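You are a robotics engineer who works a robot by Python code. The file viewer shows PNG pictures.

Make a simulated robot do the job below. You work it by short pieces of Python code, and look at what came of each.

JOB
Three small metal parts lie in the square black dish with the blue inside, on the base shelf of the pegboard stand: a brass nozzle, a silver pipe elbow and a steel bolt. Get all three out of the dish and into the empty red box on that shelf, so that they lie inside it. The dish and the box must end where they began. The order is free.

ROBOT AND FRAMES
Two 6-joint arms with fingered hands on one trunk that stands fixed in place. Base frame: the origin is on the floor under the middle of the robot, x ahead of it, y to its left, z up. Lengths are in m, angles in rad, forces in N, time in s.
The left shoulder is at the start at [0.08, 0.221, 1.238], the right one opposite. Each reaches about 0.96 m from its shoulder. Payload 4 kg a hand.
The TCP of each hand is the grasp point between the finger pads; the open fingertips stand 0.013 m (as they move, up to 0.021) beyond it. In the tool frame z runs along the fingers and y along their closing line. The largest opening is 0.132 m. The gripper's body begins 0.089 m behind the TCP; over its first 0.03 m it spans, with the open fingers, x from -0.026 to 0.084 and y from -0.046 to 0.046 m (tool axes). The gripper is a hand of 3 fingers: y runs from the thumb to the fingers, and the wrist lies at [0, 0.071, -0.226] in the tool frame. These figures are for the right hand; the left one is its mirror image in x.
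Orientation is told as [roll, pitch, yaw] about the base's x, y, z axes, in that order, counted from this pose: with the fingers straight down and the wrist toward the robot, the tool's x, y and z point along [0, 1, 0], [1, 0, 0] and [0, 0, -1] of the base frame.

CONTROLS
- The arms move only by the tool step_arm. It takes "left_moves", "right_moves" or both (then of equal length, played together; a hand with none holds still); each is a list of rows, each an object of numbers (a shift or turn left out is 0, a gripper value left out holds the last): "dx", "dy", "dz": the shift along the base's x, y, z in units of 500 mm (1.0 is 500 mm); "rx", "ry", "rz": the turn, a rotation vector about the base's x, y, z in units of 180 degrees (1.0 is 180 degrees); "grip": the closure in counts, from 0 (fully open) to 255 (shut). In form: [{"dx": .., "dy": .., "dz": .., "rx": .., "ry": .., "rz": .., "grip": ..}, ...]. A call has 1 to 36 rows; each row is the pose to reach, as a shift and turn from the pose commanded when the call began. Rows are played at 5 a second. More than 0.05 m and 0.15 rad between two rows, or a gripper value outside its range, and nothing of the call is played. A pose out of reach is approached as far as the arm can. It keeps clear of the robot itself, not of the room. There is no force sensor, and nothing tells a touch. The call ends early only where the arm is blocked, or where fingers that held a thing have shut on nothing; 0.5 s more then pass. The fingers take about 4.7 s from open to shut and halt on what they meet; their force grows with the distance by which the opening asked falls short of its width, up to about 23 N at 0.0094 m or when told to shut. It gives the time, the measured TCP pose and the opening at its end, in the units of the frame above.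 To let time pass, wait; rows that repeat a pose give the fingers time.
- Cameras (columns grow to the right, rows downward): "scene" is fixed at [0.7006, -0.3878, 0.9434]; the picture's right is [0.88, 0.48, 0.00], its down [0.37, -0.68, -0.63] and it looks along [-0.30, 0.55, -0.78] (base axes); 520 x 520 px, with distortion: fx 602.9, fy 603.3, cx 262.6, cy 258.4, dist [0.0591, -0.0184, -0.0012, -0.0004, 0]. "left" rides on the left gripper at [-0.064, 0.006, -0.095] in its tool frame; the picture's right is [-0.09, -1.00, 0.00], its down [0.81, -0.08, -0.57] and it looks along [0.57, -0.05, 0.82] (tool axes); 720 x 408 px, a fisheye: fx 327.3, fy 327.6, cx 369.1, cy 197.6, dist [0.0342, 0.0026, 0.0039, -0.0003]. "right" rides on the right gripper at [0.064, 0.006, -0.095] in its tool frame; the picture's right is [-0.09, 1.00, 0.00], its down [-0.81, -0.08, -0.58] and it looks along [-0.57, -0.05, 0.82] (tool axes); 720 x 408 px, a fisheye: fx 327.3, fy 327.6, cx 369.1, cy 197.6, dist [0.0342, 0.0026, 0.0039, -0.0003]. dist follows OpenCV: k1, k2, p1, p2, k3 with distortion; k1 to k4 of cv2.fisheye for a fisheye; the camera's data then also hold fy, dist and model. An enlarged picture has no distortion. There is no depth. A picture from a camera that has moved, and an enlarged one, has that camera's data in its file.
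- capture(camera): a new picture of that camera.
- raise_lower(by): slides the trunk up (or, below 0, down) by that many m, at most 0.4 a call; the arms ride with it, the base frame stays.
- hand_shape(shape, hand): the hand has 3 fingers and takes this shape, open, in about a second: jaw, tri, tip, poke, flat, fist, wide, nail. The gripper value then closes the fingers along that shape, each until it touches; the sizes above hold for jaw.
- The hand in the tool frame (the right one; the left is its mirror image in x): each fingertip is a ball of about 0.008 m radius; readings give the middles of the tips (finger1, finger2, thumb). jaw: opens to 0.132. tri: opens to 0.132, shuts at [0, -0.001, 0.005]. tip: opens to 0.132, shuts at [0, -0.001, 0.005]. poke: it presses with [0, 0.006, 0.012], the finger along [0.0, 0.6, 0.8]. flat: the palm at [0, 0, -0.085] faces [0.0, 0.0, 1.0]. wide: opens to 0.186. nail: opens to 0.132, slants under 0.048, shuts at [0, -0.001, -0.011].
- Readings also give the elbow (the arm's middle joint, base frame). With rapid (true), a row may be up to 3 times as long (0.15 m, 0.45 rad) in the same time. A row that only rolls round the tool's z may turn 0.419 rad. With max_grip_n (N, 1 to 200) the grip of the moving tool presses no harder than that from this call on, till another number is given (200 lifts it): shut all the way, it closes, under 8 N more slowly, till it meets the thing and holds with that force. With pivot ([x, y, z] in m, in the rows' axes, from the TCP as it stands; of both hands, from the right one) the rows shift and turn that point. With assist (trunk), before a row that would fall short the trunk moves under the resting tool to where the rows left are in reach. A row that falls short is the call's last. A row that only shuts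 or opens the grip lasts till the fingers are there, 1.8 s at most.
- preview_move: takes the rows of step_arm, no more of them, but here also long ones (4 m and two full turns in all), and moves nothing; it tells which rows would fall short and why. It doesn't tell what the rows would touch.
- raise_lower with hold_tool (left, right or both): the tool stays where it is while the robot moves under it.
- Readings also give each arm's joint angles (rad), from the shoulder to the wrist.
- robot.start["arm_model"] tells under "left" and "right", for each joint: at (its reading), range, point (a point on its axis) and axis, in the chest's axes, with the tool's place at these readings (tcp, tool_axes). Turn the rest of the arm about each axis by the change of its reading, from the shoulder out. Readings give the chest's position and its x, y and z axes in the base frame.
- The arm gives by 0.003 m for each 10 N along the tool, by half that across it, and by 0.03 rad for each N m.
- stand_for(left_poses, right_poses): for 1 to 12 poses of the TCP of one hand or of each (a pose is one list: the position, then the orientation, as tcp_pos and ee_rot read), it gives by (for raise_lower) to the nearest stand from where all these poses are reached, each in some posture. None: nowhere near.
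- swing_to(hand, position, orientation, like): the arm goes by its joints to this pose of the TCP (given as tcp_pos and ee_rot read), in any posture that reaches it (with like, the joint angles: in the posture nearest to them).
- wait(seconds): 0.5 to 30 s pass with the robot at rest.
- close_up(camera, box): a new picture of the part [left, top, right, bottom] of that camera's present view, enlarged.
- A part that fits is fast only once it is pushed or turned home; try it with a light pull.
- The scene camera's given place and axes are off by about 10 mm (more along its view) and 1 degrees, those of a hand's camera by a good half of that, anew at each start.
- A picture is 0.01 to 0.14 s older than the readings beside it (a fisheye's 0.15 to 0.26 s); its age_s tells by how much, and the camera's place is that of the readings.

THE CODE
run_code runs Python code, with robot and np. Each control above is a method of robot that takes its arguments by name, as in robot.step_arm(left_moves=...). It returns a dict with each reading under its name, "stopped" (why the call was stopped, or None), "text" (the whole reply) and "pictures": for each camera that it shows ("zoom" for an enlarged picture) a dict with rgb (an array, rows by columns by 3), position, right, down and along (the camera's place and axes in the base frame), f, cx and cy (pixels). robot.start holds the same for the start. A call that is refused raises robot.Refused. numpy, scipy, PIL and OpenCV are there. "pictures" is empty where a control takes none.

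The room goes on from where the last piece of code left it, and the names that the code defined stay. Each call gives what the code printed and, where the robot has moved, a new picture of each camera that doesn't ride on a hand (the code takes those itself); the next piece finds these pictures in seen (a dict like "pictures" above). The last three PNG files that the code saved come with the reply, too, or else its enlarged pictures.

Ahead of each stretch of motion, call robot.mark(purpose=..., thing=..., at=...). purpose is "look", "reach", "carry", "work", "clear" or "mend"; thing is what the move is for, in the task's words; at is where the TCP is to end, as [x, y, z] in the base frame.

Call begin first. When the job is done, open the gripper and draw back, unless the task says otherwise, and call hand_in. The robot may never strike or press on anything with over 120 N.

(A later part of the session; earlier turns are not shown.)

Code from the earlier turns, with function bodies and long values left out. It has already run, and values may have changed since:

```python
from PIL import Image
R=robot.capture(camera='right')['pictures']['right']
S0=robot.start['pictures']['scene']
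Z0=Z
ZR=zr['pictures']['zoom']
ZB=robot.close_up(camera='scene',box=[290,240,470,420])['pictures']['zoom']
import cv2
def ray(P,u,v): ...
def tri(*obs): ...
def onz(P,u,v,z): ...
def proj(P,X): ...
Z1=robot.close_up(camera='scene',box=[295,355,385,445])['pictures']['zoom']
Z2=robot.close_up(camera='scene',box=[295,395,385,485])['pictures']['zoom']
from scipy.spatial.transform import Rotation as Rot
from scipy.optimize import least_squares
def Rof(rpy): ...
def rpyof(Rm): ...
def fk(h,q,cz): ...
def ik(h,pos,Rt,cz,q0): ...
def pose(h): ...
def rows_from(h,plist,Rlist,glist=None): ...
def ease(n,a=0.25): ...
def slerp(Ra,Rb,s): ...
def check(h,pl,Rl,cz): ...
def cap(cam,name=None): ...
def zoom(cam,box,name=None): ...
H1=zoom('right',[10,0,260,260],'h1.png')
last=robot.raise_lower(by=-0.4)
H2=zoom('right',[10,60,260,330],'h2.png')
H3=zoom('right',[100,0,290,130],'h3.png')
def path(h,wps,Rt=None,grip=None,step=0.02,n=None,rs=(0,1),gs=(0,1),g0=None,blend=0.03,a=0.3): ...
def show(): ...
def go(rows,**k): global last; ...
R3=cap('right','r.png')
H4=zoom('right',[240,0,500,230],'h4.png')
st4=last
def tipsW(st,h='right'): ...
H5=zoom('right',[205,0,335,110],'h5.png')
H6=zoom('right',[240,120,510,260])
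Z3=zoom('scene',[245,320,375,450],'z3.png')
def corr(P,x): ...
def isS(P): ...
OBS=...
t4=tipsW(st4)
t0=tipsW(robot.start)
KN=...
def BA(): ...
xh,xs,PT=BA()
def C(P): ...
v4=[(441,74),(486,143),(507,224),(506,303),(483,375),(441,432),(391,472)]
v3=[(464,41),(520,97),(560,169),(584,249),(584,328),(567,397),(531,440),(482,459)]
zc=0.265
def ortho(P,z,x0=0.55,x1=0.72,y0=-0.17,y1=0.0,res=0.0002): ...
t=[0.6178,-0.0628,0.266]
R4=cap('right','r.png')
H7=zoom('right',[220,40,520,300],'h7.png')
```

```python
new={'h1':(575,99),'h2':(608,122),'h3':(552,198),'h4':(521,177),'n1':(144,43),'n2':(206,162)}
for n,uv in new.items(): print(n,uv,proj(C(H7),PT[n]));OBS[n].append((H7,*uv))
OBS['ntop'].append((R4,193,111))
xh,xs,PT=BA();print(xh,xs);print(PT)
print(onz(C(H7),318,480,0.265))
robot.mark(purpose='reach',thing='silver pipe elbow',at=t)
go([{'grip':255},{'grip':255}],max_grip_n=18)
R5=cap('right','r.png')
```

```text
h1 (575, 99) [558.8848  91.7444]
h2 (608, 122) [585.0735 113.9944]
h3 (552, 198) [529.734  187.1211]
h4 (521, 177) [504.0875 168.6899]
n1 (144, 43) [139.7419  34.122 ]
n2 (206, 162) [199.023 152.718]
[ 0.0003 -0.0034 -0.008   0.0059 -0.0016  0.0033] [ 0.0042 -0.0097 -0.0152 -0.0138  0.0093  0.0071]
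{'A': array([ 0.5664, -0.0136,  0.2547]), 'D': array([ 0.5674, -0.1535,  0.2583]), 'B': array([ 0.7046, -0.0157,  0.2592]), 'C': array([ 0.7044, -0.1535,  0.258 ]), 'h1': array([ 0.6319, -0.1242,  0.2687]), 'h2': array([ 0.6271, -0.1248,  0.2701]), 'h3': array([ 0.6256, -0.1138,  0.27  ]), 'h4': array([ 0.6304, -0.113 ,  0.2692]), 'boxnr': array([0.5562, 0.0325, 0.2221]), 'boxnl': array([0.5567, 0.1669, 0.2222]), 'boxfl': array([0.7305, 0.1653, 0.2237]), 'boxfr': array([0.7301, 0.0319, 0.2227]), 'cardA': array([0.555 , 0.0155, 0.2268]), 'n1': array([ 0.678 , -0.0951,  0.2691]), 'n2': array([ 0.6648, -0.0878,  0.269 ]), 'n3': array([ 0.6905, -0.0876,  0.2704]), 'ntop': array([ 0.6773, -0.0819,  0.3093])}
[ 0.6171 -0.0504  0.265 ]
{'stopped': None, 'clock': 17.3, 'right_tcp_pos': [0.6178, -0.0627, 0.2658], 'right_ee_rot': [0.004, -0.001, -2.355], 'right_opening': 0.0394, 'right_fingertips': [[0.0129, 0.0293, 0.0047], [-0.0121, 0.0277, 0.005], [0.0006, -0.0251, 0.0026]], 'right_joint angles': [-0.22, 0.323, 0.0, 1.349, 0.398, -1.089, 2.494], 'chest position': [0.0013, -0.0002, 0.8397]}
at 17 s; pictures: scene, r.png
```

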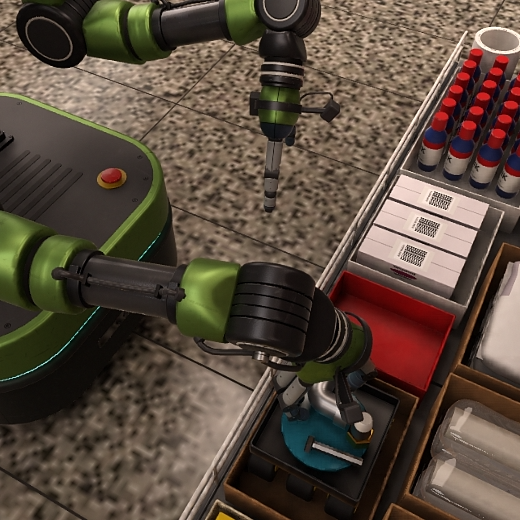

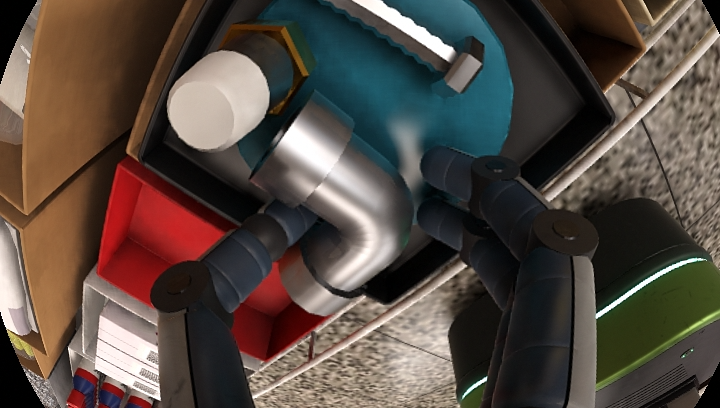

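```python
t=[0.616,-0.0628,0.318]
robot.mark(purpose='carry',thing='silver pipe elbow',at=t)
go(path('right',[t],Rof([0,0,-2.356]),step=0.012))
R6=cap('right','r.png');st6=last
H8=zoom('right',[220,40,520,320],'h8.png')
H9=zoom('right',[80,100,380,380],'h9.png')
```

```text
{'stopped': None, 'clock': 19.1, 'right_tcp_pos': [0.6158, -0.0629, 0.3174], 'right_ee_rot': [0.001, 0.0, -2.354], 'right_opening': 0.0382, 'right_fingertips': [[0.0118, 0.0278, 0.0049], [-0.0121, 0.0257, 0.0052], [-0.001, -0.026, 0.0032]], 'right_joint angles': [-0.22, 0.326, 0.0, 1.497, 0.374, -1.227, 2.555], 'chest position': [0.0014, -0.0002, 0.8398]}
at 19 s; pictures: scene, r.png, h8.png, h9.png
```

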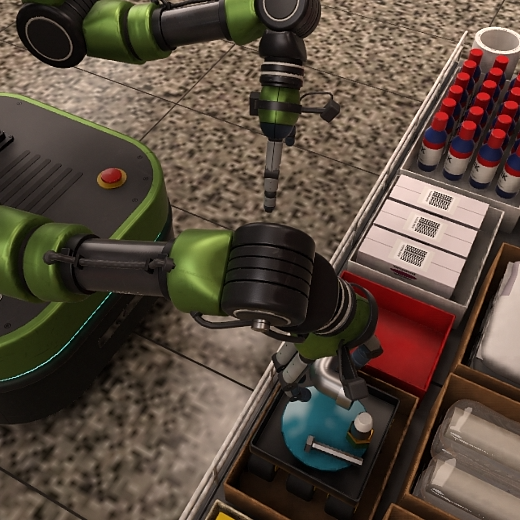

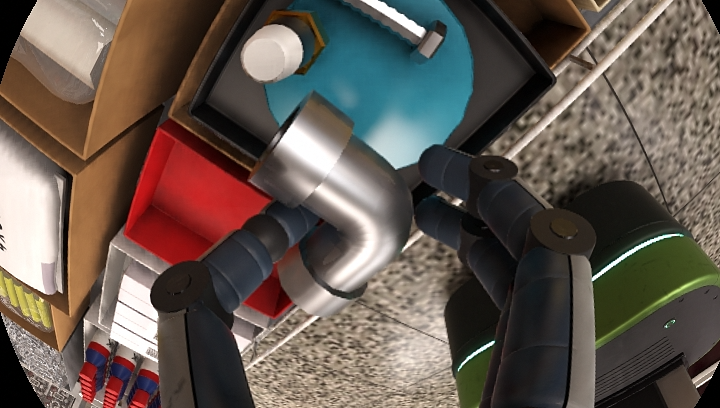

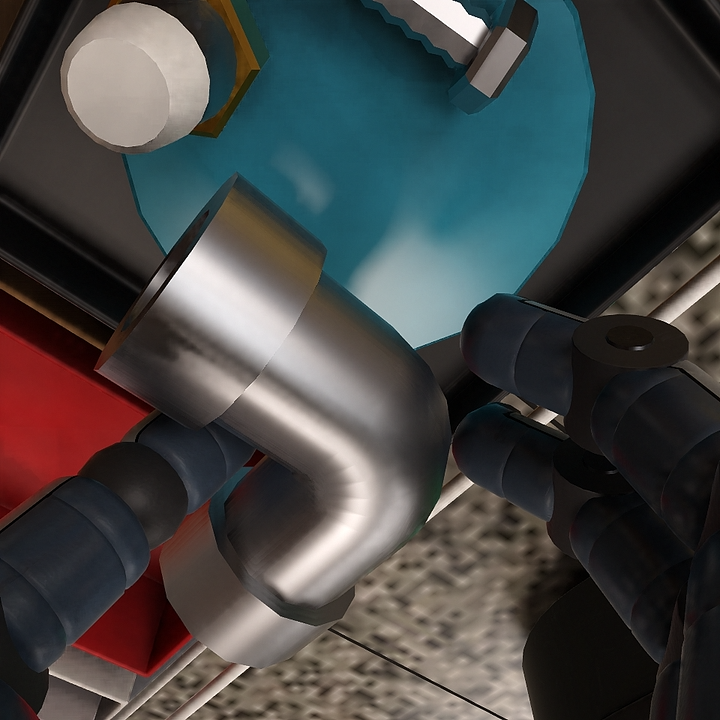

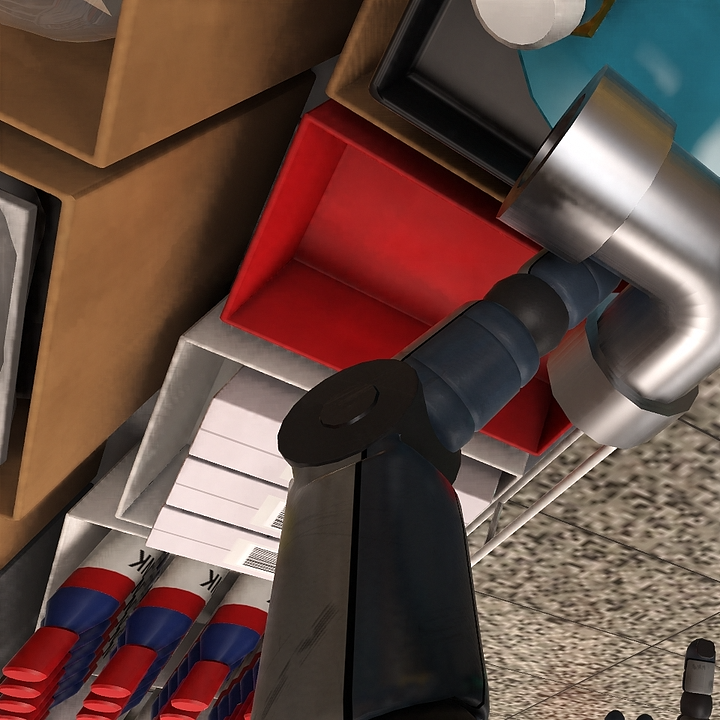

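```python
new={'h1':(505,26),'h2':(527,43),'h3':(492,99),'h4':(470,83),'n2':(250,69),'ntop':(118,92)}
for n,uv in new.items(): print(n,uv,proj(C(H8),PT[n]));OBS[n].append((H8,*uv))
OBS['boxfl'].append((H9,221,319));OBS['boxnl'].append((H9,539,456))
OBS['boxnr']=OBS['boxnr'][:4]
OBS['floorfl']=[(ZB,447,271),(H2,373,262),(H9,293,258),(H3,80,601)]
OBS['floornl']=[(ZB,150,149),(H6,173/2,1122/2)]
xh,xs,PT=BA();print(xh,xs)
for n in OBS: print(n,PT[n],tri(*[(C(P),u,v) for P,u,v in OBS[n]])[1])
print('white carton',tri((C(H9),182,336),(C(H2),268,305),(C(S0),504,210)),'white box',tri((C(H9),213,398),(C(H2),296,352),(C(ZB),474,139)))
print('fence',tri((C(H6),838/2,668/2),(C(ZR),228,477)),'brown carton',tri((C(H9),73,197),(C(H2),113,135)))
def intool(P,st,u,v,x):
    o,d=ray(C(P),u,v);Rm=Rof(st['right_ee_rot']);o=Rm.T@(o-np.array(st['right_tcp_pos']));d=Rm.T@d
    return (o+d*(x-o[0])/d[0]).round(4)
for P,st,l in [(R6,st6,[(493,167,.022),(563,229,.023),(268,229,.005),(177,286,.012)]),(R3,st4,[(520,166,.022),(586,235,.023),(236,234,.005),(158,292,.012)])]:
    print([intool(P,st,*a) for a in l])
for yaw in [-2.356,-2.5,-2.6]:
    print(ik('right',np.array([0.63,0.1,0.19]),Rof([0,0,yaw]),0.84,last['right_joint angles']),ik('right',np.array([0.68,0.08,0.19]),Rof([0,0,yaw]),0.84,last['right_joint angles']))
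```

```text
h1 (505, 26) [495.8674  16.2183]
h2 (527, 43) [517.1063  32.13  ]
h3 (492, 99) [481.3721  85.6422]
h4 (470, 83) [460.9524  71.4941]
n2 (250, 69) [246.6688  57.9965]
ntop (118, 92) [115.831   73.0805]
[ 0.0001 -0.0031 -0.0075  0.0072 -0.0003  0.001 ] [ 0.003  -0.0083 -0.0131 -0.0125  0.0097  0.0023]
A [ 0.5659 -0.0132  0.2542] [0.0006, 0.0001, 0.0005, 0.0003]
D [ 0.5674 -0.1531  0.2579] [0.0006, 0.0001, 0.0005, 0.0003]
B [ 0.704  -0.0151  0.2592] [0.0015, 0.0009, 0.0003, 0.0016]
C [ 0.7041 -0.1525  0.2579] [0.0014, 0.0005, 0.0015]
h1 [ 0.6315 -0.1237  0.269 ] [0.0007, 0.0015, 0.0005, 0.0002, 0.0019]
h2 [ 0.6266 -0.1244  0.2704] [0.0007, 0.0022, 0.0008, 0.0004, 0.0021]
h3 [ 0.625  -0.1133  0.2703] [0.001, 0.0022, 0.0006, 0.0004, 0.0025]
h4 [ 0.6299 -0.1126  0.2695] [0.0008, 0.0017, 0.0006, 0.0004, 0.0021]
boxnr [0.5556 0.0334 0.2212] [0.0003, 0.0009, 0.0014, 0.0013]
boxnl [0.5559 0.1643 0.2255] [0.0011, 0.0027, 0.0015, 0.0007, 0.0033]
boxfl [0.7289 0.1646 0.2261] [0.0011, 0.0016, 0.0026, 0.0012, 0.0028]
boxfr [0.7292 0.0326 0.2229] [0.0017, 0.0005, 0.0001, 0.0022]
cardA [0.5546 0.0159 0.2263] [0.0006, 0.0002, 0.0013, 0.0015]
n1 [ 0.6776 -0.0947  0.2697] [0.0007, 0.0014, 0.0006, 0.0006, 0.0004]
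n2 [ 0.6643 -0.0872  0.2692] [0.0002, 0.001, 0.0002, 0.0011, 0.0003, 0.0016]
n3 [ 0.6899 -0.0876  0.2718] [0.0004, 0.0004]
ntop [ 0.6768 -0.0809  0.3088] [0.0003, 0.0004, 0.0008, 0.0009, 0.0019]
floorfl [0.7264 0.1638 0.1749] [0.0004, 0.0015, 0.0025, 0.0009]
floornl [0.5588 0.1639 0.1722] [0.0007, 0.0007]
white carton (array([0.7638, 0.3067, 0.1984]), [0.0354, 0.0575, 0.0901]) white box (array([0.712 , 0.1955, 0.2459]), [0.0025, 0.0023, 0.0012])
fence (array([ 0.5427, -0.0369,  0.2105]), [0.0025, 0.0025]) brown carton (array([0.7504, 0.0535, 0.2859]), [0.0017, 0.0017])
[array([ 0.022 ,  0.0382, -0.0216]), array([ 0.023 ,  0.0454, -0.0519]), array([ 0.005 , -0.0332, -0.0211]), array([ 0.012 , -0.0504, -0.052 ])]
[array([ 0.022 ,  0.0491, -0.017 ]), array([ 0.023 ,  0.0527, -0.0507]), array([ 0.005 , -0.0444, -0.0186]), array([ 0.012 , -0.0562, -0.0507])]
(array([-0.4976,  0.654 ,  0.    ,  0.5728,  0.342 , -0.5778,  2.6292]), 1.6851867259804053e-12) (array([-0.43  ,  0.8313,  0.    ,  0.25  ,  0.5328, -0.4496,  2.3777]), 0.01566958739955958)
(array([-0.5152,  0.6403,  0.    ,  0.5978,  0.1567, -0.551 ,  2.9113]), 9.419076509356668e-09) (array([-0.4457,  0.8298,  0.    ,  0.25  ,  0.3297, -0.3927,  2.6855]), 0.013684667128481291)
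(array([-0.5072,  0.6562,  0.    ,  0.5618,  0.1193, -0.5249,  3.002 ]), 0.012641739757484711) (array([-0.457 ,  0.8293,  0.    ,  0.25  ,  0.1502, -0.3702,  2.9373]), 0.012972971270068856)
at 19 s; pictures: none, as the robot has not moved
```

```python
print('carton2',tri((C(H9),98,165),(C(H2),123,108),(C(ZB),464,383)))
print(ik('right',np.array([0.668,0.105,0.318]),Rof([0,0,-2.356]),0.84,last['right_joint angles']),ik('right',np.array([0.668,0.105,0.19]),Rof([0,0,-2.356]),0.78,last['right_joint angles']))
t=[0.668,0.105,0.318]
robot.mark(purpose='carry',thing='silver pipe elbow',at=t)
go(path('right',[[0.622,-0.02,0.322],t],Rof([0,0,-2.356]),step=0.022,blend=0.04))
if last['stopped'] is None and last['right_opening']>0.03:
    robot.mark(purpose='carry',thing='silver pipe elbow',at=[0.668,0.105,0.258])
    last=robot.raise_lower(by=-0.06);show()
R7=cap('right','r.png');st7b=last
H10=zoom('right',[200,0,560,300],'h10.png')
```

```text
carton2 (array([0.7463, 0.0363, 0.286 ]), [0.002, 0.0013, 0.0013])
(array([-0.4747,  0.6618,  0.    ,  0.9463,  0.2449, -0.95  ,  2.7564]), 1.195312687993205e-08) (array([-0.4748,  0.7274,  0.    ,  0.6261,  0.3093, -0.7048,  2.6621]), 2.5737718574316307e-10)
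{'stopped': None, 'clock': 22.1, 'right_tcp_pos': [0.669, 0.1051, 0.3186], 'right_ee_rot': [-0.007, 0.007, -2.357], 'right_opening': 0.0368, 'right_fingertips': [[0.0118, 0.0278, 0.0049], [-0.0121, 0.0257, 0.0052], [-0.0005, -0.0263, 0.0038]], 'right_joint angles': [-0.473, 0.66, 0.0, 0.96, 0.251, -0.953, 2.754], 'chest position': [0.0027, 0.0016, 0.8395]}
{'stopped': None, 'clock': 23.3, 'right_tcp_pos': [0.6699, 0.1066, 0.2594], 'right_ee_rot': [-0.007, 0.007, -2.357], 'right_opening': 0.0368, 'right_fingertips': [[0.0118, 0.0278, 0.0049], [-0.0121, 0.0257, 0.0052], [-0.0005, -0.0263, 0.0038]], 'right_joint angles': [-0.471, 0.661, 0.0, 0.962, 0.251, -0.955, 2.754], 'chest position': [0.0004, 0.0008, 0.7777]}
at 23 s; pictures: scene, r.png, h10.png
```

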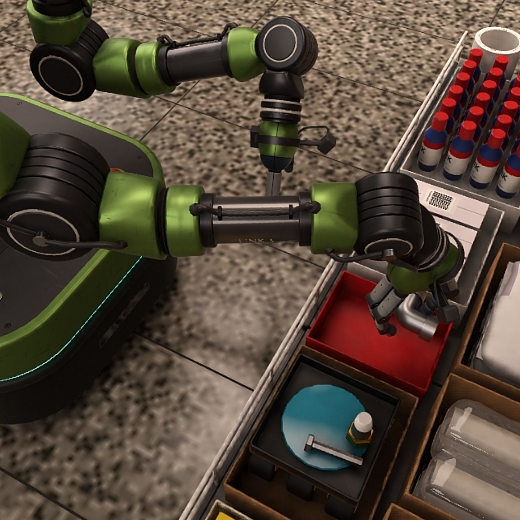

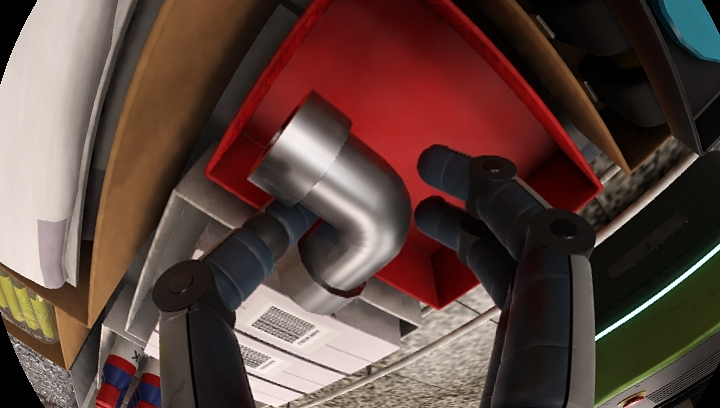

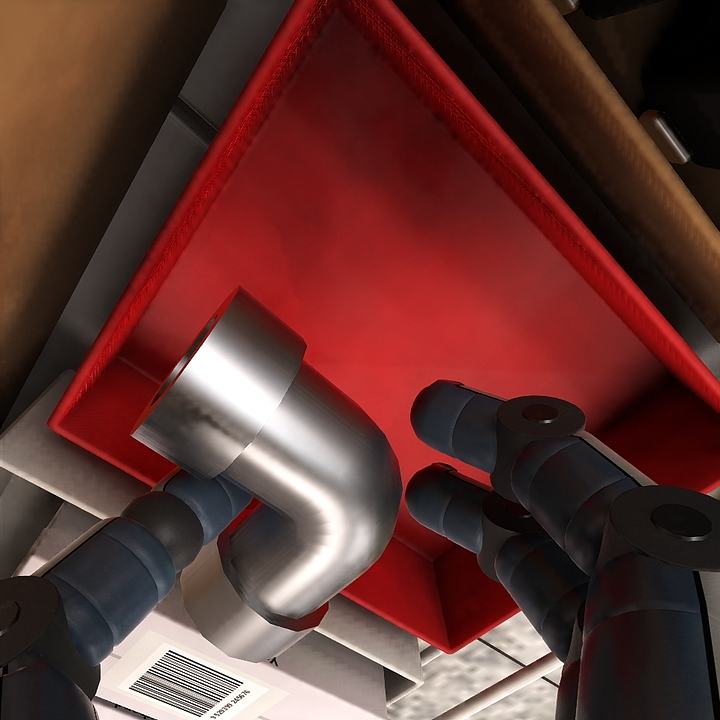

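```python
new={'boxfl':(48,426),'boxnl':(450,654),'floorfl':(120,354),'floornl':(434,562)}
for n,uv in new.items(): print(n,uv,proj(C(H10),PT[n]),onz(C(H10),*uv,PT[n][2]));OBS[n].append((H10,*uv))
OBS['boxnr'].append((R7,603,187))
xh,xs,PT=BA();print(xh,xs)
for n in ['boxfl','boxnl','boxnr','boxfr','floorfl','floornl']: print(n,PT[n],tri(*[(C(P),u,v) for P,u,v in OBS[n]])[1])
ze=last['right_tcp_pos'][2]+0.0025
for uv in [(240,286),(130,435),(184,600),(402,480)]: print(onz(C(H10),*uv,ze))
Z4=zoom('scene',[350,260,470,380],'z4.png')
for t_ in tipsW(last): print(proj(C(Z4),t_))
```

```text
boxfl (48, 426) [ 46.1202 428.2545] [0.7287 0.1635 0.2261]
boxnl (450, 654) [451.576  657.4217] [0.5581 0.1631 0.2255]
floorfl (120, 354) [115.8277 360.1692] [0.7263 0.1605 0.1749]
floornl (434, 562) [428.8198 560.6553] [0.5562 0.1629 0.1722]
[ 0.0003 -0.0031 -0.0072  0.0075 -0.0009  0.0027] [ 0.0049 -0.0091 -0.0116 -0.0139  0.0078  0.0058]
boxfl [0.7286 0.1628 0.2266] [0.0006, 0.0017, 0.0026, 0.001, 0.0029, 0.0002]
boxnl [0.556  0.1646 0.224 ] [0.0007, 0.0021, 0.0012, 0.0012, 0.004, 0.0013]
boxnr [0.5558 0.0318 0.2228] [0.0003, 0.0003, 0.0016, 0.0019, 0.0008]
boxfr [0.7288 0.0315 0.2233] [0.0018, 0.0003, 0.0003, 0.0023]
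floorfl [0.726  0.1607 0.1763] [0.0006, 0.0015, 0.0029, 0.0008, 0.0014]
floornl [0.5596 0.1605 0.1755] [0.0009, 0.0012, 0.0005]
[0.7092 0.0816 0.2619]
[0.7099 0.123  0.2619]
[0.6741 0.1618 0.2619]
[0.6567 0.0943 0.2619]
[179.8639 302.419 ]
[154.4347 239.3741]
[320.0226 225.8115]
at 23 s; pictures: z4.png
```

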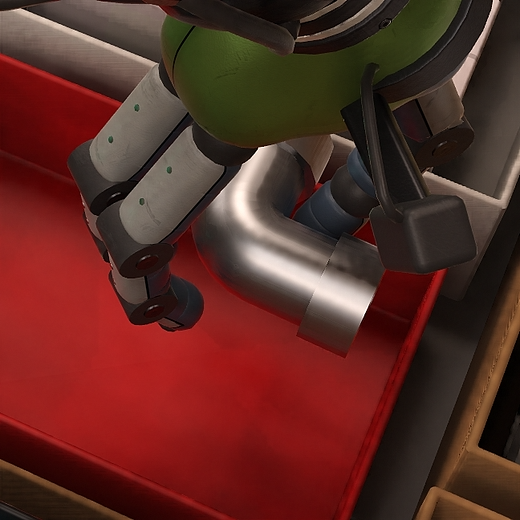

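```python
t=[0.669,0.102,0.193]
robot.mark(purpose='carry',thing='silver pipe elbow',at=t)
go(path('right',[[0.669,0.102,0.245],t],Rof([0,0,-2.356]),step=0.011,blend=0.01,a=0.35))
R8=cap('right','r.png');Z5=zoom('scene',[340,270,470,400],'z4.png')
```

```text
{'stopped': None, 'clock': 25.8, 'right_tcp_pos': [0.6684, 0.1013, 0.1912], 'right_ee_rot': [0.002, -0.001, -2.358], 'right_opening': 0.0368, 'right_fingertips': [[0.0118, 0.0278, 0.0049], [-0.0121, 0.0257, 0.0052], [-0.0005, -0.0263, 0.0038]], 'right_joint angles': [-0.469, 0.709, 0.0, 0.679, 0.3, -0.735, 2.669], 'chest position': [0.0004, 0.0008, 0.7778]}
at 26 s; pictures: scene, r.png, z4.png
```

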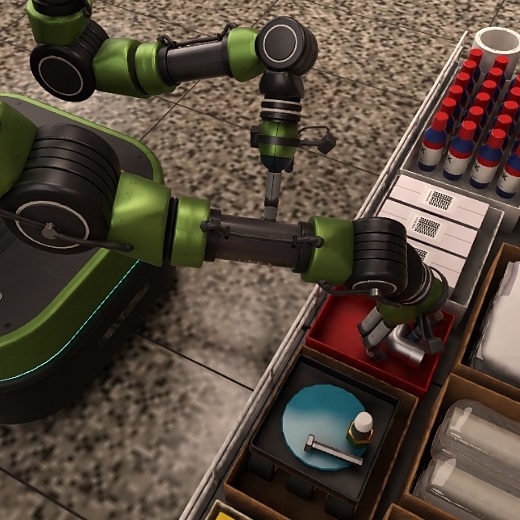

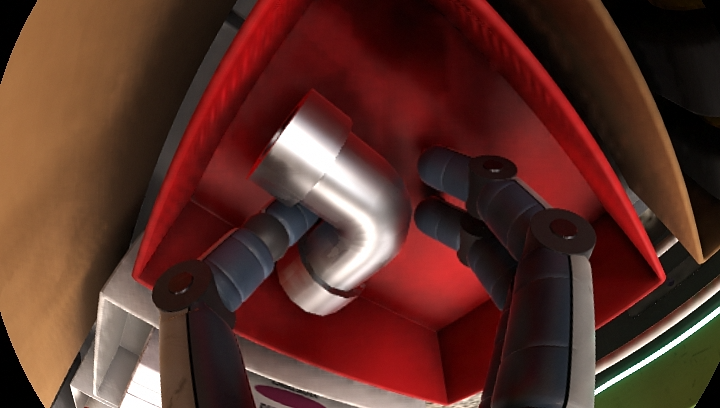

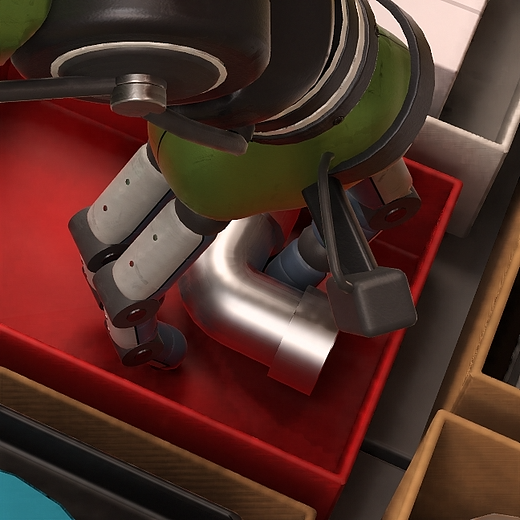

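```python
new={'boxfl':(132,276),'boxnl':(447,405),'floorfl':(187,198),'floornl':(437,331),'boxnr':(667,278)}
for n,uv in new.items(): print(n,uv,proj(C(R8),PT[n]),onz(C(R8),*uv,PT[n][2]));OBS[n].append((R8,*uv))
xh,xs,PT=BA();print(xh,xs)
for n in PT: print(n,PT[n],tri(*[(C(P),u,v) for P,u,v in OBS[n]])[1])
H11=zoom('right',[130,60,480,380],'h11.png')
```

```text
boxfl (132, 276) [134.1795 276.8198] [0.7295 0.1631 0.2266]
boxnl (447, 405) [449.259  403.2306] [0.5547 0.1674 0.224 ]
floorfl (187, 198) [193.5099 198.1057] [0.7288 0.163  0.1763]
floornl (437, 331) [439.8523 330.8169] [0.561  0.1618 0.1755]
boxnr (667, 278) [664.6788 274.4644] [0.5508 0.0314 0.2228]
[ 0.0007 -0.0032 -0.0072  0.0074 -0.0023  0.0025] [ 0.0033 -0.0086 -0.0125 -0.0129  0.0098  0.006 ]
A [ 0.566  -0.0137  0.2545] [0.0006, 0.0002, 0.0004, 0.0004]
D [ 0.567  -0.1533  0.2581] [0.0007, 0.0003, 0.0006, 0.0005]
B [ 0.7037 -0.016   0.2595] [0.0014, 0.0011, 0.0004, 0.0015]
C [ 0.7036 -0.1532  0.2581] [0.0014, 0.0005, 0.0017]
h1 [ 0.6311 -0.124   0.2689] [0.0007, 0.0015, 0.0006, 0.0001, 0.0019]
h2 [ 0.6262 -0.1247  0.2703] [0.0007, 0.0022, 0.0006, 0.0003, 0.0022]
h3 [ 0.6246 -0.1136  0.2703] [0.001, 0.0022, 0.0006, 0.0003, 0.0025]
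h4 [ 0.6296 -0.1128  0.2694] [0.0008, 0.0017, 0.0004, 0.0003, 0.0021]
boxnr [0.5559 0.0316 0.2237] [0.0004, 0.0007, 0.0015, 0.0021, 0.0007, 0.0014]
boxnl [0.5563 0.1648 0.2245] [0.0006, 0.0019, 0.0012, 0.0013, 0.0042, 0.001, 0.0012]
boxfl [0.729  0.1629 0.2266] [0.0007, 0.0016, 0.0025, 0.001, 0.003, 0.0004, 0.0005]
boxfr [0.7291 0.0315 0.2232] [0.0019, 0.0007, 0.0002, 0.0026]
cardA [0.5547 0.0154 0.2267] [0.0006, 0.0003, 0.0012, 0.0014]
n1 [ 0.6772 -0.0952  0.2697] [0.0007, 0.0013, 0.0005, 0.0007, 0.0005]
n2 [ 0.664  -0.0877  0.2693] [0.0003, 0.0009, 0.0002, 0.001, 0.0004, 0.0016]
n3 [ 0.6896 -0.0879  0.2716] [0.0004, 0.0004]
ntop [ 0.6765 -0.0812  0.3085] [0.0003, 0.0003, 0.0008, 0.0008, 0.002]
floorfl [0.7266 0.1604 0.1777] [0.0002, 0.0017, 0.0027, 0.0009, 0.0018, 0.0023]
floornl [0.5597 0.1615 0.1749] [0.0007, 0.0011, 0.001, 0.0009]
at 26 s; pictures: h11.png
```

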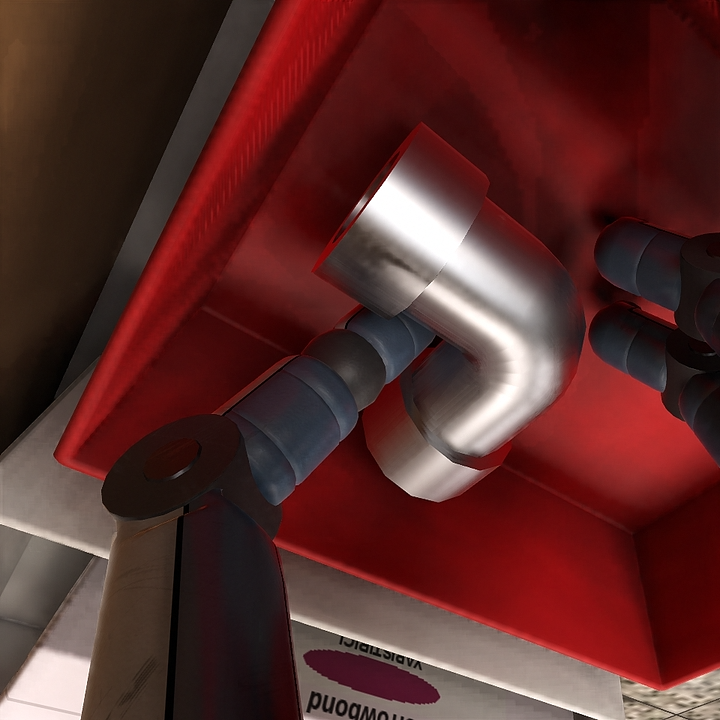

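```python
robot.mark(purpose='clear',thing='silver pipe elbow',at=[0.6684,0.1013,0.25])
go([{'grip':139}]+path('right',[[0.6684,0.1013,0.25]],Rof([0,0,-2.356]),step=0.018))
R9=cap('right','r9.png')
if last['stopped'] is None and last['right_opening']>0.055:
    t=[0.6765,-0.081,0.338]
    robot.mark(purpose='reach',thing='brass nozzle',at=t)
    go(path('right',[[0.670,0.07,0.335],[0.674,-0.03,0.35],t],Rof([0,0,-np.pi/2]),step=0.028,blend=0.05,rs=(0.15,0.95),grip=165,g0=139))
    R10=cap('right','r.png');st10=last
    H12=zoom('right',[270,20,500,230],'h12.png')
```

```text
{'stopped': None, 'clock': 28.5, 'right_tcp_pos': [0.6685, 0.1013, 0.2523], 'right_ee_rot': [0.002, -0.001, -2.358], 'right_opening': 0.06, 'right_fingertips': [[0.0122, 0.0377, 0.0053], [-0.012, 0.0378, 0.0049], [0.0, -0.0393, 0.0037]], 'right_joint angles': [-0.469, 0.654, 0.0, 0.953, 0.246, -0.948, 2.749], 'chest position': [0.0003, 0.0008, 0.7778]}
{'stopped': None, 'clock': 31.9, 'right_tcp_pos': [0.675, -0.0796, 0.3367], 'right_ee_rot': [0.002, -0.001, -1.567], 'right_opening': 0.047, 'right_fingertips': [[0.0112, 0.031, 0.0053], [-0.0121, 0.0319, 0.0049], [0.0002, -0.0322, 0.0044]], 'right_joint angles': [-0.117, 0.658, 0.0, 1.197, 0.7, -1.714, 1.838], 'chest position': [0.0004, 0.0003, 0.7778]}
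at 32 s; pictures: scene, r9.png, r.png, h12.png
```

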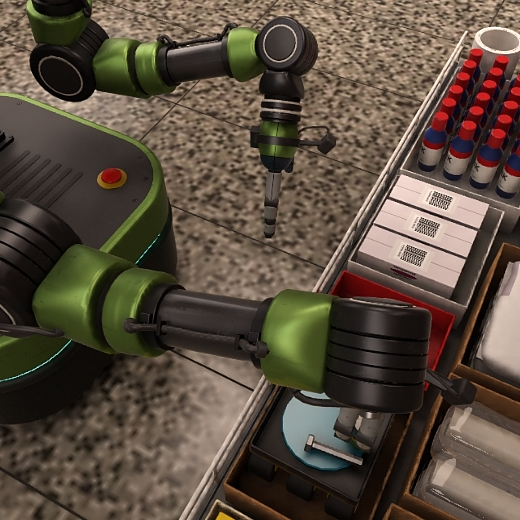

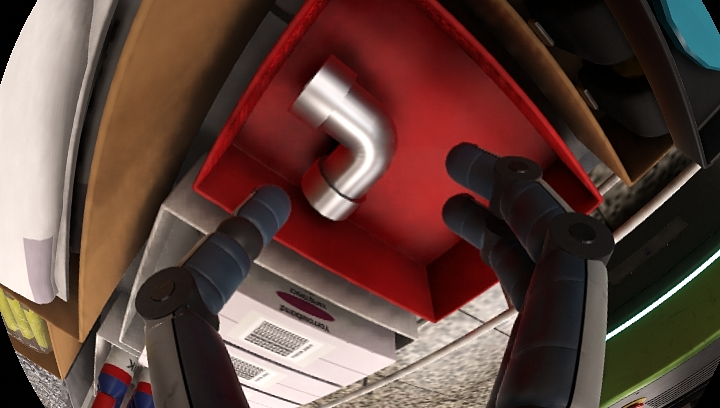

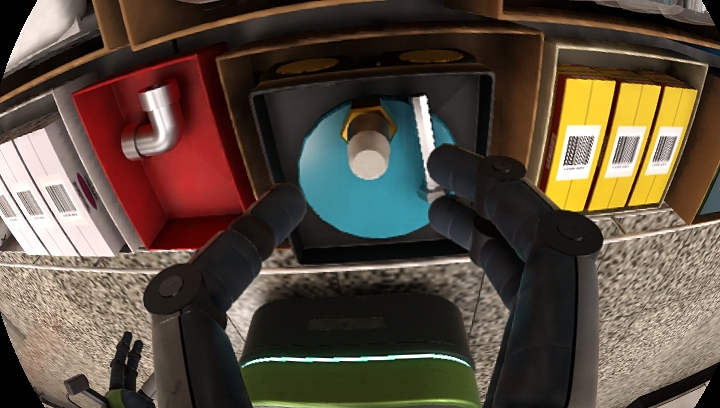

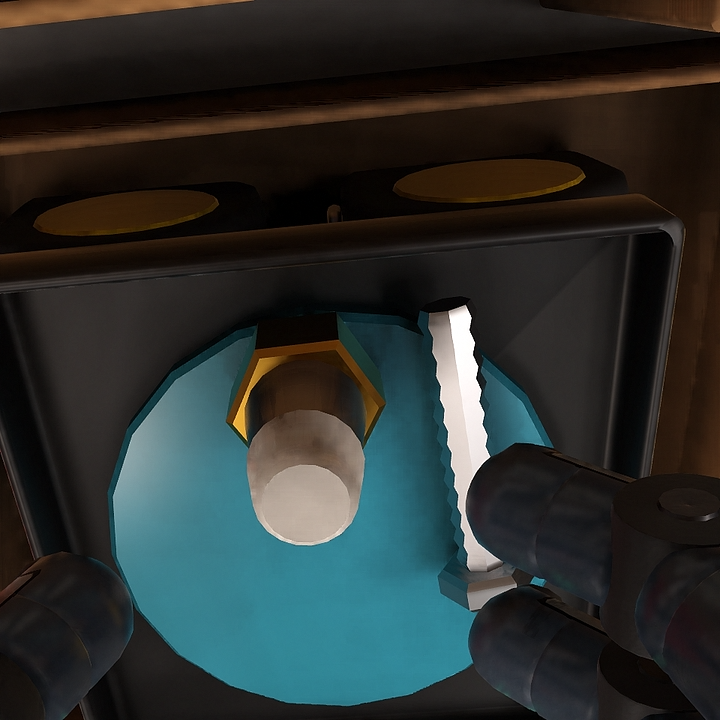

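```python
new={'ntop':(305,504),'n1':(377,404),'n3':(335,350)}
for n,uv in new.items(): print(n,uv,proj(C(H12),PT[n]),onz(C(H12),*uv,PT[n][2]));OBS[n].append((H12,*uv))
OBS['bend1']=[(H12,447,311),(Z2,778/2,767/2)]
OBS['bend2']=[(H12,466,306),(Z2,766/2,809/2)]
xh,xs,PT=BA();print(xh,xs)
for n in ['ntop','n1','n2','n3','bend1','bend2','h1','h2','h3','h4']: print(n,PT[n],tri(*[(C(P),u,v) for P,u,v in OBS[n]])[1])
for uv in [(227,421),(385,401),(254,349),(339,340)]: print(onz(C(H12),*uv,0.268))
print(onz(C(H12),305,504,PT['ntop'][2]),onz(C(H12),247,470,0.294),onz(C(H12),366,460,0.294))
HB=zoom('right',[70,40,260,260],'hb.png')
Image.fromarray(np.hstack([ortho(HB,0.195,0.55,0.74,0.02,0.18,0.00025)])).save('o.png')
```

```text
ntop (305, 504) [306.428  493.8885] [ 0.6747 -0.0808  0.3085]
n1 (377, 404) [376.4919 390.9439] [ 0.6745 -0.0951  0.2697]
n3 (335, 350) [335.5746 335.6458] [ 0.6869 -0.0876  0.2716]
[ 0.0014 -0.003  -0.0064  0.0085 -0.0026  0.0015] [ 0.0006 -0.0078 -0.0081 -0.0129  0.0126  0.0042]
ntop [ 0.6753 -0.0817  0.3094] [0.0003, 0.0003, 0.0011, 0.0009, 0.002, 0.0004]
n1 [ 0.6759 -0.0957  0.2719] [0.0002, 0.0015, 0.0012, 0.001, 0.0004, 0.0008]
n2 [ 0.6631 -0.0878  0.2695] [0.0003, 0.001, 0.0002, 0.0011, 0.0003, 0.0015]
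n3 [ 0.688  -0.0886  0.2742] [0.0008, 0.0004, 0.0007]
bend1 [ 0.69   -0.1103  0.264 ] [0.0004, 0.0004]
bend2 [ 0.6904 -0.1142  0.2627] [0.0006, 0.0006]
h1 [ 0.6304 -0.1239  0.2689] [0.0006, 0.0016, 0.0007, 0.0002, 0.0018]
h2 [ 0.6255 -0.1246  0.2702] [0.0005, 0.0022, 0.0007, 0.0003, 0.0021]
h3 [ 0.6239 -0.1136  0.2701] [0.0007, 0.0023, 0.0006, 0.0003, 0.0024]
h4 [ 0.6289 -0.1128  0.2693] [0.0005, 0.0018, 0.0005, 0.0003, 0.002]
[ 0.6727 -0.0654  0.268 ]
[ 0.6741 -0.0973  0.268 ]
[ 0.687  -0.0726  0.268 ]
[ 0.6872 -0.089   0.268 ]
[ 0.675  -0.0814  0.3094] [ 0.6743 -0.0711  0.294 ] [ 0.6743 -0.0921  0.294 ]
at 32 s; pictures: hb.png, o.png
```

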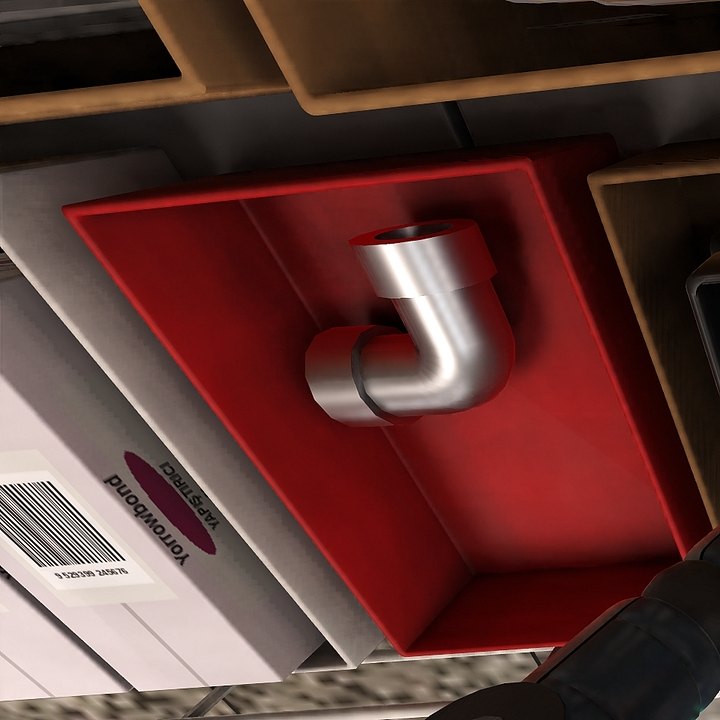

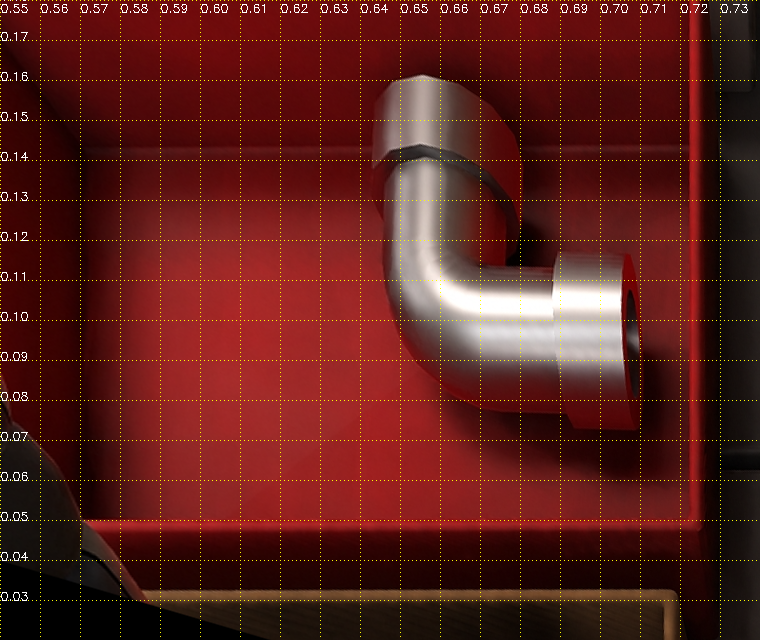

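```python
t=[0.6752,-0.0803,0.288]
robot.mark(purpose='reach',thing='brass nozzle',at=t)
rows=path('right',[t],Rof([0,0,-np.pi/2]),step=0.013)
go(rows)
H13=zoom('right',[270,90,500,280],'h13.png')
if last['stopped'] is None and np.linalg.norm(np.array(last['right_tcp_pos'])-t)<0.003:
    go([{'grip':255},{'grip':255}],max_grip_n=12)
    H14=zoom('right',[270,90,500,280],'h14.png');zg=last['right_tcp_pos'][2]
```

```text
{'stopped': None, 'clock': 33.6, 'right_tcp_pos': [0.6752, -0.0816, 0.2881], 'right_ee_rot': [0.002, -0.001, -1.567], 'right_opening': 0.0469, 'right_fingertips': [[0.0112, 0.031, 0.0053], [-0.0121, 0.0319, 0.0049], [0.0002, -0.0322, 0.0044]], 'right_joint angles': [-0.117, 0.644, 0.0, 1.079, 0.691, -1.613, 1.752], 'chest position': [0.0004, 0.0004, 0.7778]}
{'stopped': None, 'clock': 35.6, 'right_tcp_pos': [0.675, -0.0819, 0.2878], 'right_ee_rot': [0.002, -0.001, -1.567], 'right_opening': 0.0129, 'right_fingertips': [[0.0116, 0.0155, 0.0049], [-0.0123, 0.0151, 0.0051], [-0.0008, -0.0136, 0.0034]], 'right_joint angles': [-0.115, 0.642, 0.0, 1.08, 0.691, -1.613, 1.751], 'chest position': [0.0004, 0.0003, 0.7778]}
at 36 s; pictures: scene, h13.png, h14.png
```

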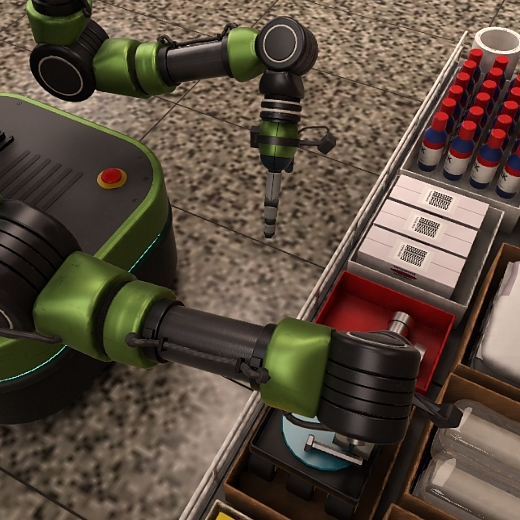

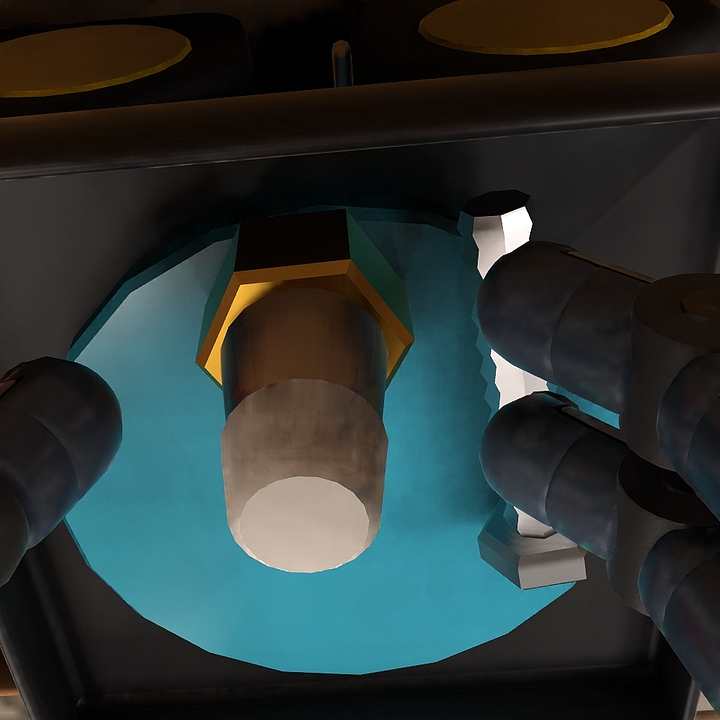

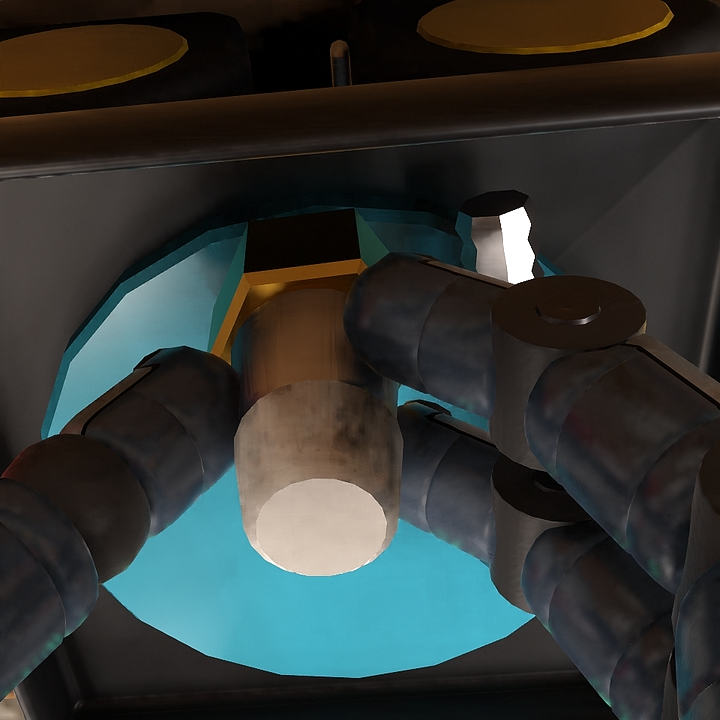

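```python
t=[0.623,0.120,0.262]
robot.mark(purpose='carry',thing='brass nozzle',at=t)
go(path('right',[[0.675,-0.0815,0.328],[0.626,0.105,0.318],t],Rof([0,0,-np.pi/2]),step=0.024,blend=0.035))
R11=cap('right','r.png');st11=last
H15=zoom('right',[230,20,560,300],'h15.png')
print([proj(C(R11),PT[n]) for n in ['boxfl','boxnl','boxnr','boxfr']])
```

```text
{'stopped': None, 'clock': 39.6, 'right_tcp_pos': [0.6239, 0.1188, 0.262], 'right_ee_rot': [-0.003, 0.001, -1.576], 'right_opening': 0.0131, 'right_fingertips': [[0.0117, 0.0138, 0.005], [-0.0117, 0.0142, 0.0047], [-0.0008, -0.0136, 0.0034]], 'right_joint angles': [-0.459, 0.672, 0.0, 0.949, 0.639, -1.321, 1.967], 'chest position': [0.0003, 0.0008, 0.7778]}
[array([223.4639, -60.5235]), array([302.0419, 265.6555]), array([518.9602, 247.8123]), array([558.5741, -79.3867])]
at 40 s; pictures: scene, r.png, h15.png
```

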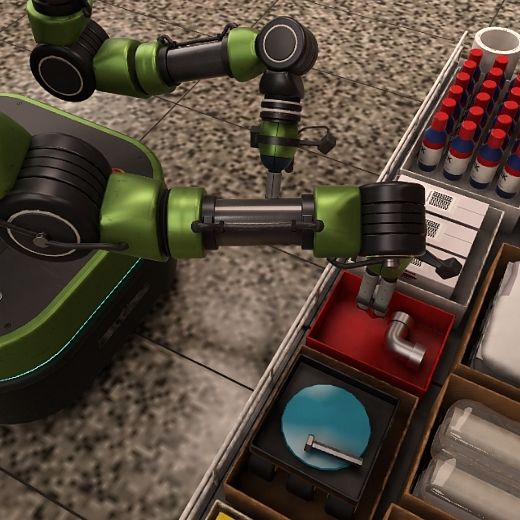

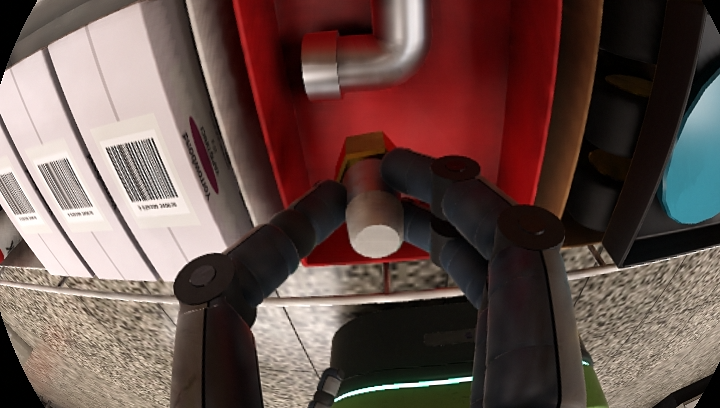

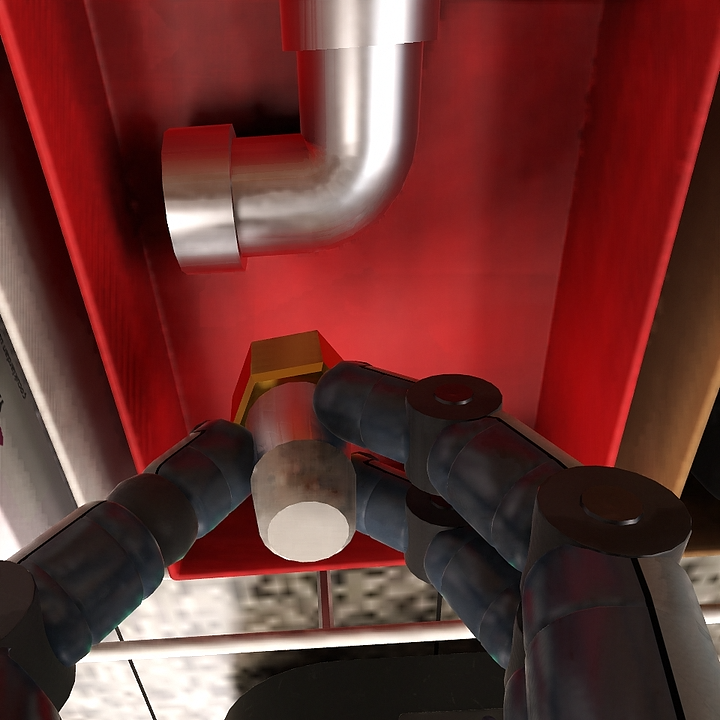

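```python
H16=zoom('right',[270,90,500,280],'h16.png')
print('rim +y',onz(C(H15),10,65,0.225),onz(C(H15),140,465,0.225),'rim -y',onz(C(H15),708,80,0.224),onz(C(H15),612,460,0.224),'near',onz(C(H15),280,567,0.224))
print('floor edges',onz(C(H15),90,5,0.1755),onz(C(H15),185,425,0.1755),onz(C(H15),603,5,0.1755),onz(C(H15),536,430,0.1755))
print('elbow',onz(C(H15),185,274,0.1945),onz(C(H15),245,270,0.1945),onz(C(H15),335,247,0.1945),onz(C(H15),385,213,0.1945))
print('disc',tri((C(H12),125,436),(C(H13),75,365)),tri((C(H12),173,374),(C(H13),132,288)))
for z in [0.246,0.25,0.254]:
    print(z,onz(C(H12),362,706,z),onz(C(H12),298,704,z),onz(C(H13),360,675,z),onz(C(H13),279,671,z),onz(C(H12),258,320,z),onz(C(H13),240,223,z))
```

```text
rim +y [0.697 0.164 0.225] [0.6023 0.1623 0.225 ] rim -y [0.6815 0.0307 0.224 ] [0.5907 0.0303 0.224 ] near [0.5574 0.1277 0.224 ]
floor edges [0.7078 0.1596 0.1755] [0.5842 0.1609 0.1755] [0.6954 0.033  0.1755] [0.5697 0.0325 0.1755]
elbow [0.645  0.1455 0.1945] [0.6445 0.1286 0.1945] [0.6484 0.1032 0.1945] [0.6559 0.0895 0.1945]
disc (array([ 0.6647, -0.041 ,  0.2533]), [0.0007, 0.0007]) (array([ 0.6786, -0.054 ,  0.2547]), [0.0003, 0.0003])
0.246 [ 0.5743 -0.0883  0.246 ] [ 0.5767 -0.0703  0.246 ] [ 0.5735 -0.0841  0.246 ] [ 0.5765 -0.0661  0.246 ] [ 0.6857 -0.0723  0.246 ] [ 0.684  -0.0714  0.246 ]
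0.25 [ 0.5779 -0.0883  0.25  ] [ 0.5803 -0.0707  0.25  ] [ 0.5784 -0.0842  0.25  ] [ 0.5813 -0.0668  0.25  ] [ 0.6869 -0.0726  0.25  ] [ 0.6857 -0.0718  0.25  ]
0.254 [ 0.5815 -0.0883  0.254 ] [ 0.5838 -0.071   0.254 ] [ 0.5833 -0.0843  0.254 ] [ 0.5861 -0.0674  0.254 ] [ 0.6881 -0.0729  0.254 ] [ 0.6874 -0.0723  0.254 ]
at 40 s; pictures: h16.png
```

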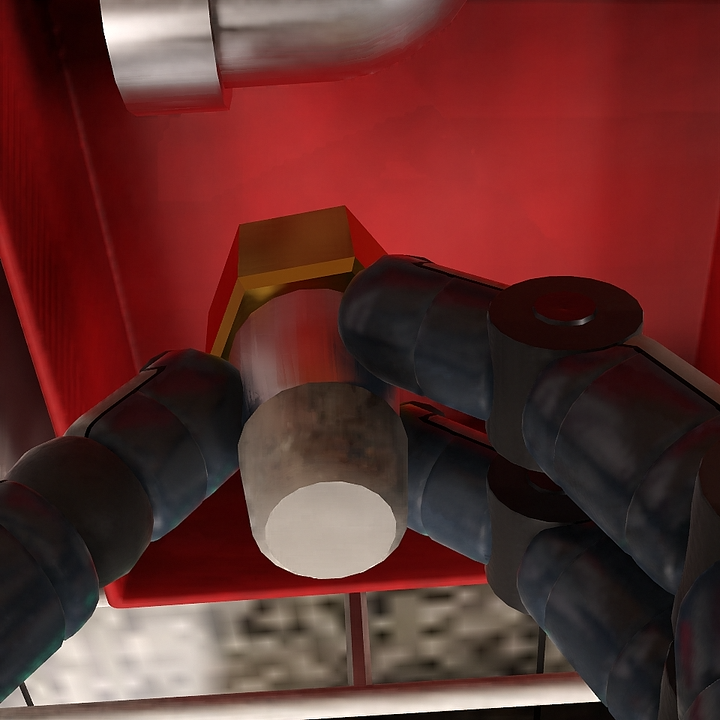

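```python
t=[0.6245,0.1205,0.213]
robot.mark(purpose='carry',thing='brass nozzle',at=t)
go(path('right',[t],Rof([0,0,-np.pi/2]),step=0.011,a=0.35))
H17=zoom('right',[270,90,500,280],'h17.png');R12=cap('right','r.png')
Z6=zoom('scene',[285,395,375,485],'z6.png')
```

```text
{'stopped': None, 'clock': 41.6, 'right_tcp_pos': [0.6252, 0.1226, 0.2124], 'right_ee_rot': [-0.003, 0.001, -1.576], 'right_opening': 0.0131, 'right_fingertips': [[0.0117, 0.0138, 0.005], [-0.0117, 0.0142, 0.0047], [-0.0008, -0.0136, 0.0034]], 'right_joint angles': [-0.463, 0.71, 0.0, 0.738, 0.672, -1.18, 1.859], 'chest position': [0.0003, 0.0008, 0.7778]}
at 42 s; pictures: scene, h17.png, r.png, z6.png
```

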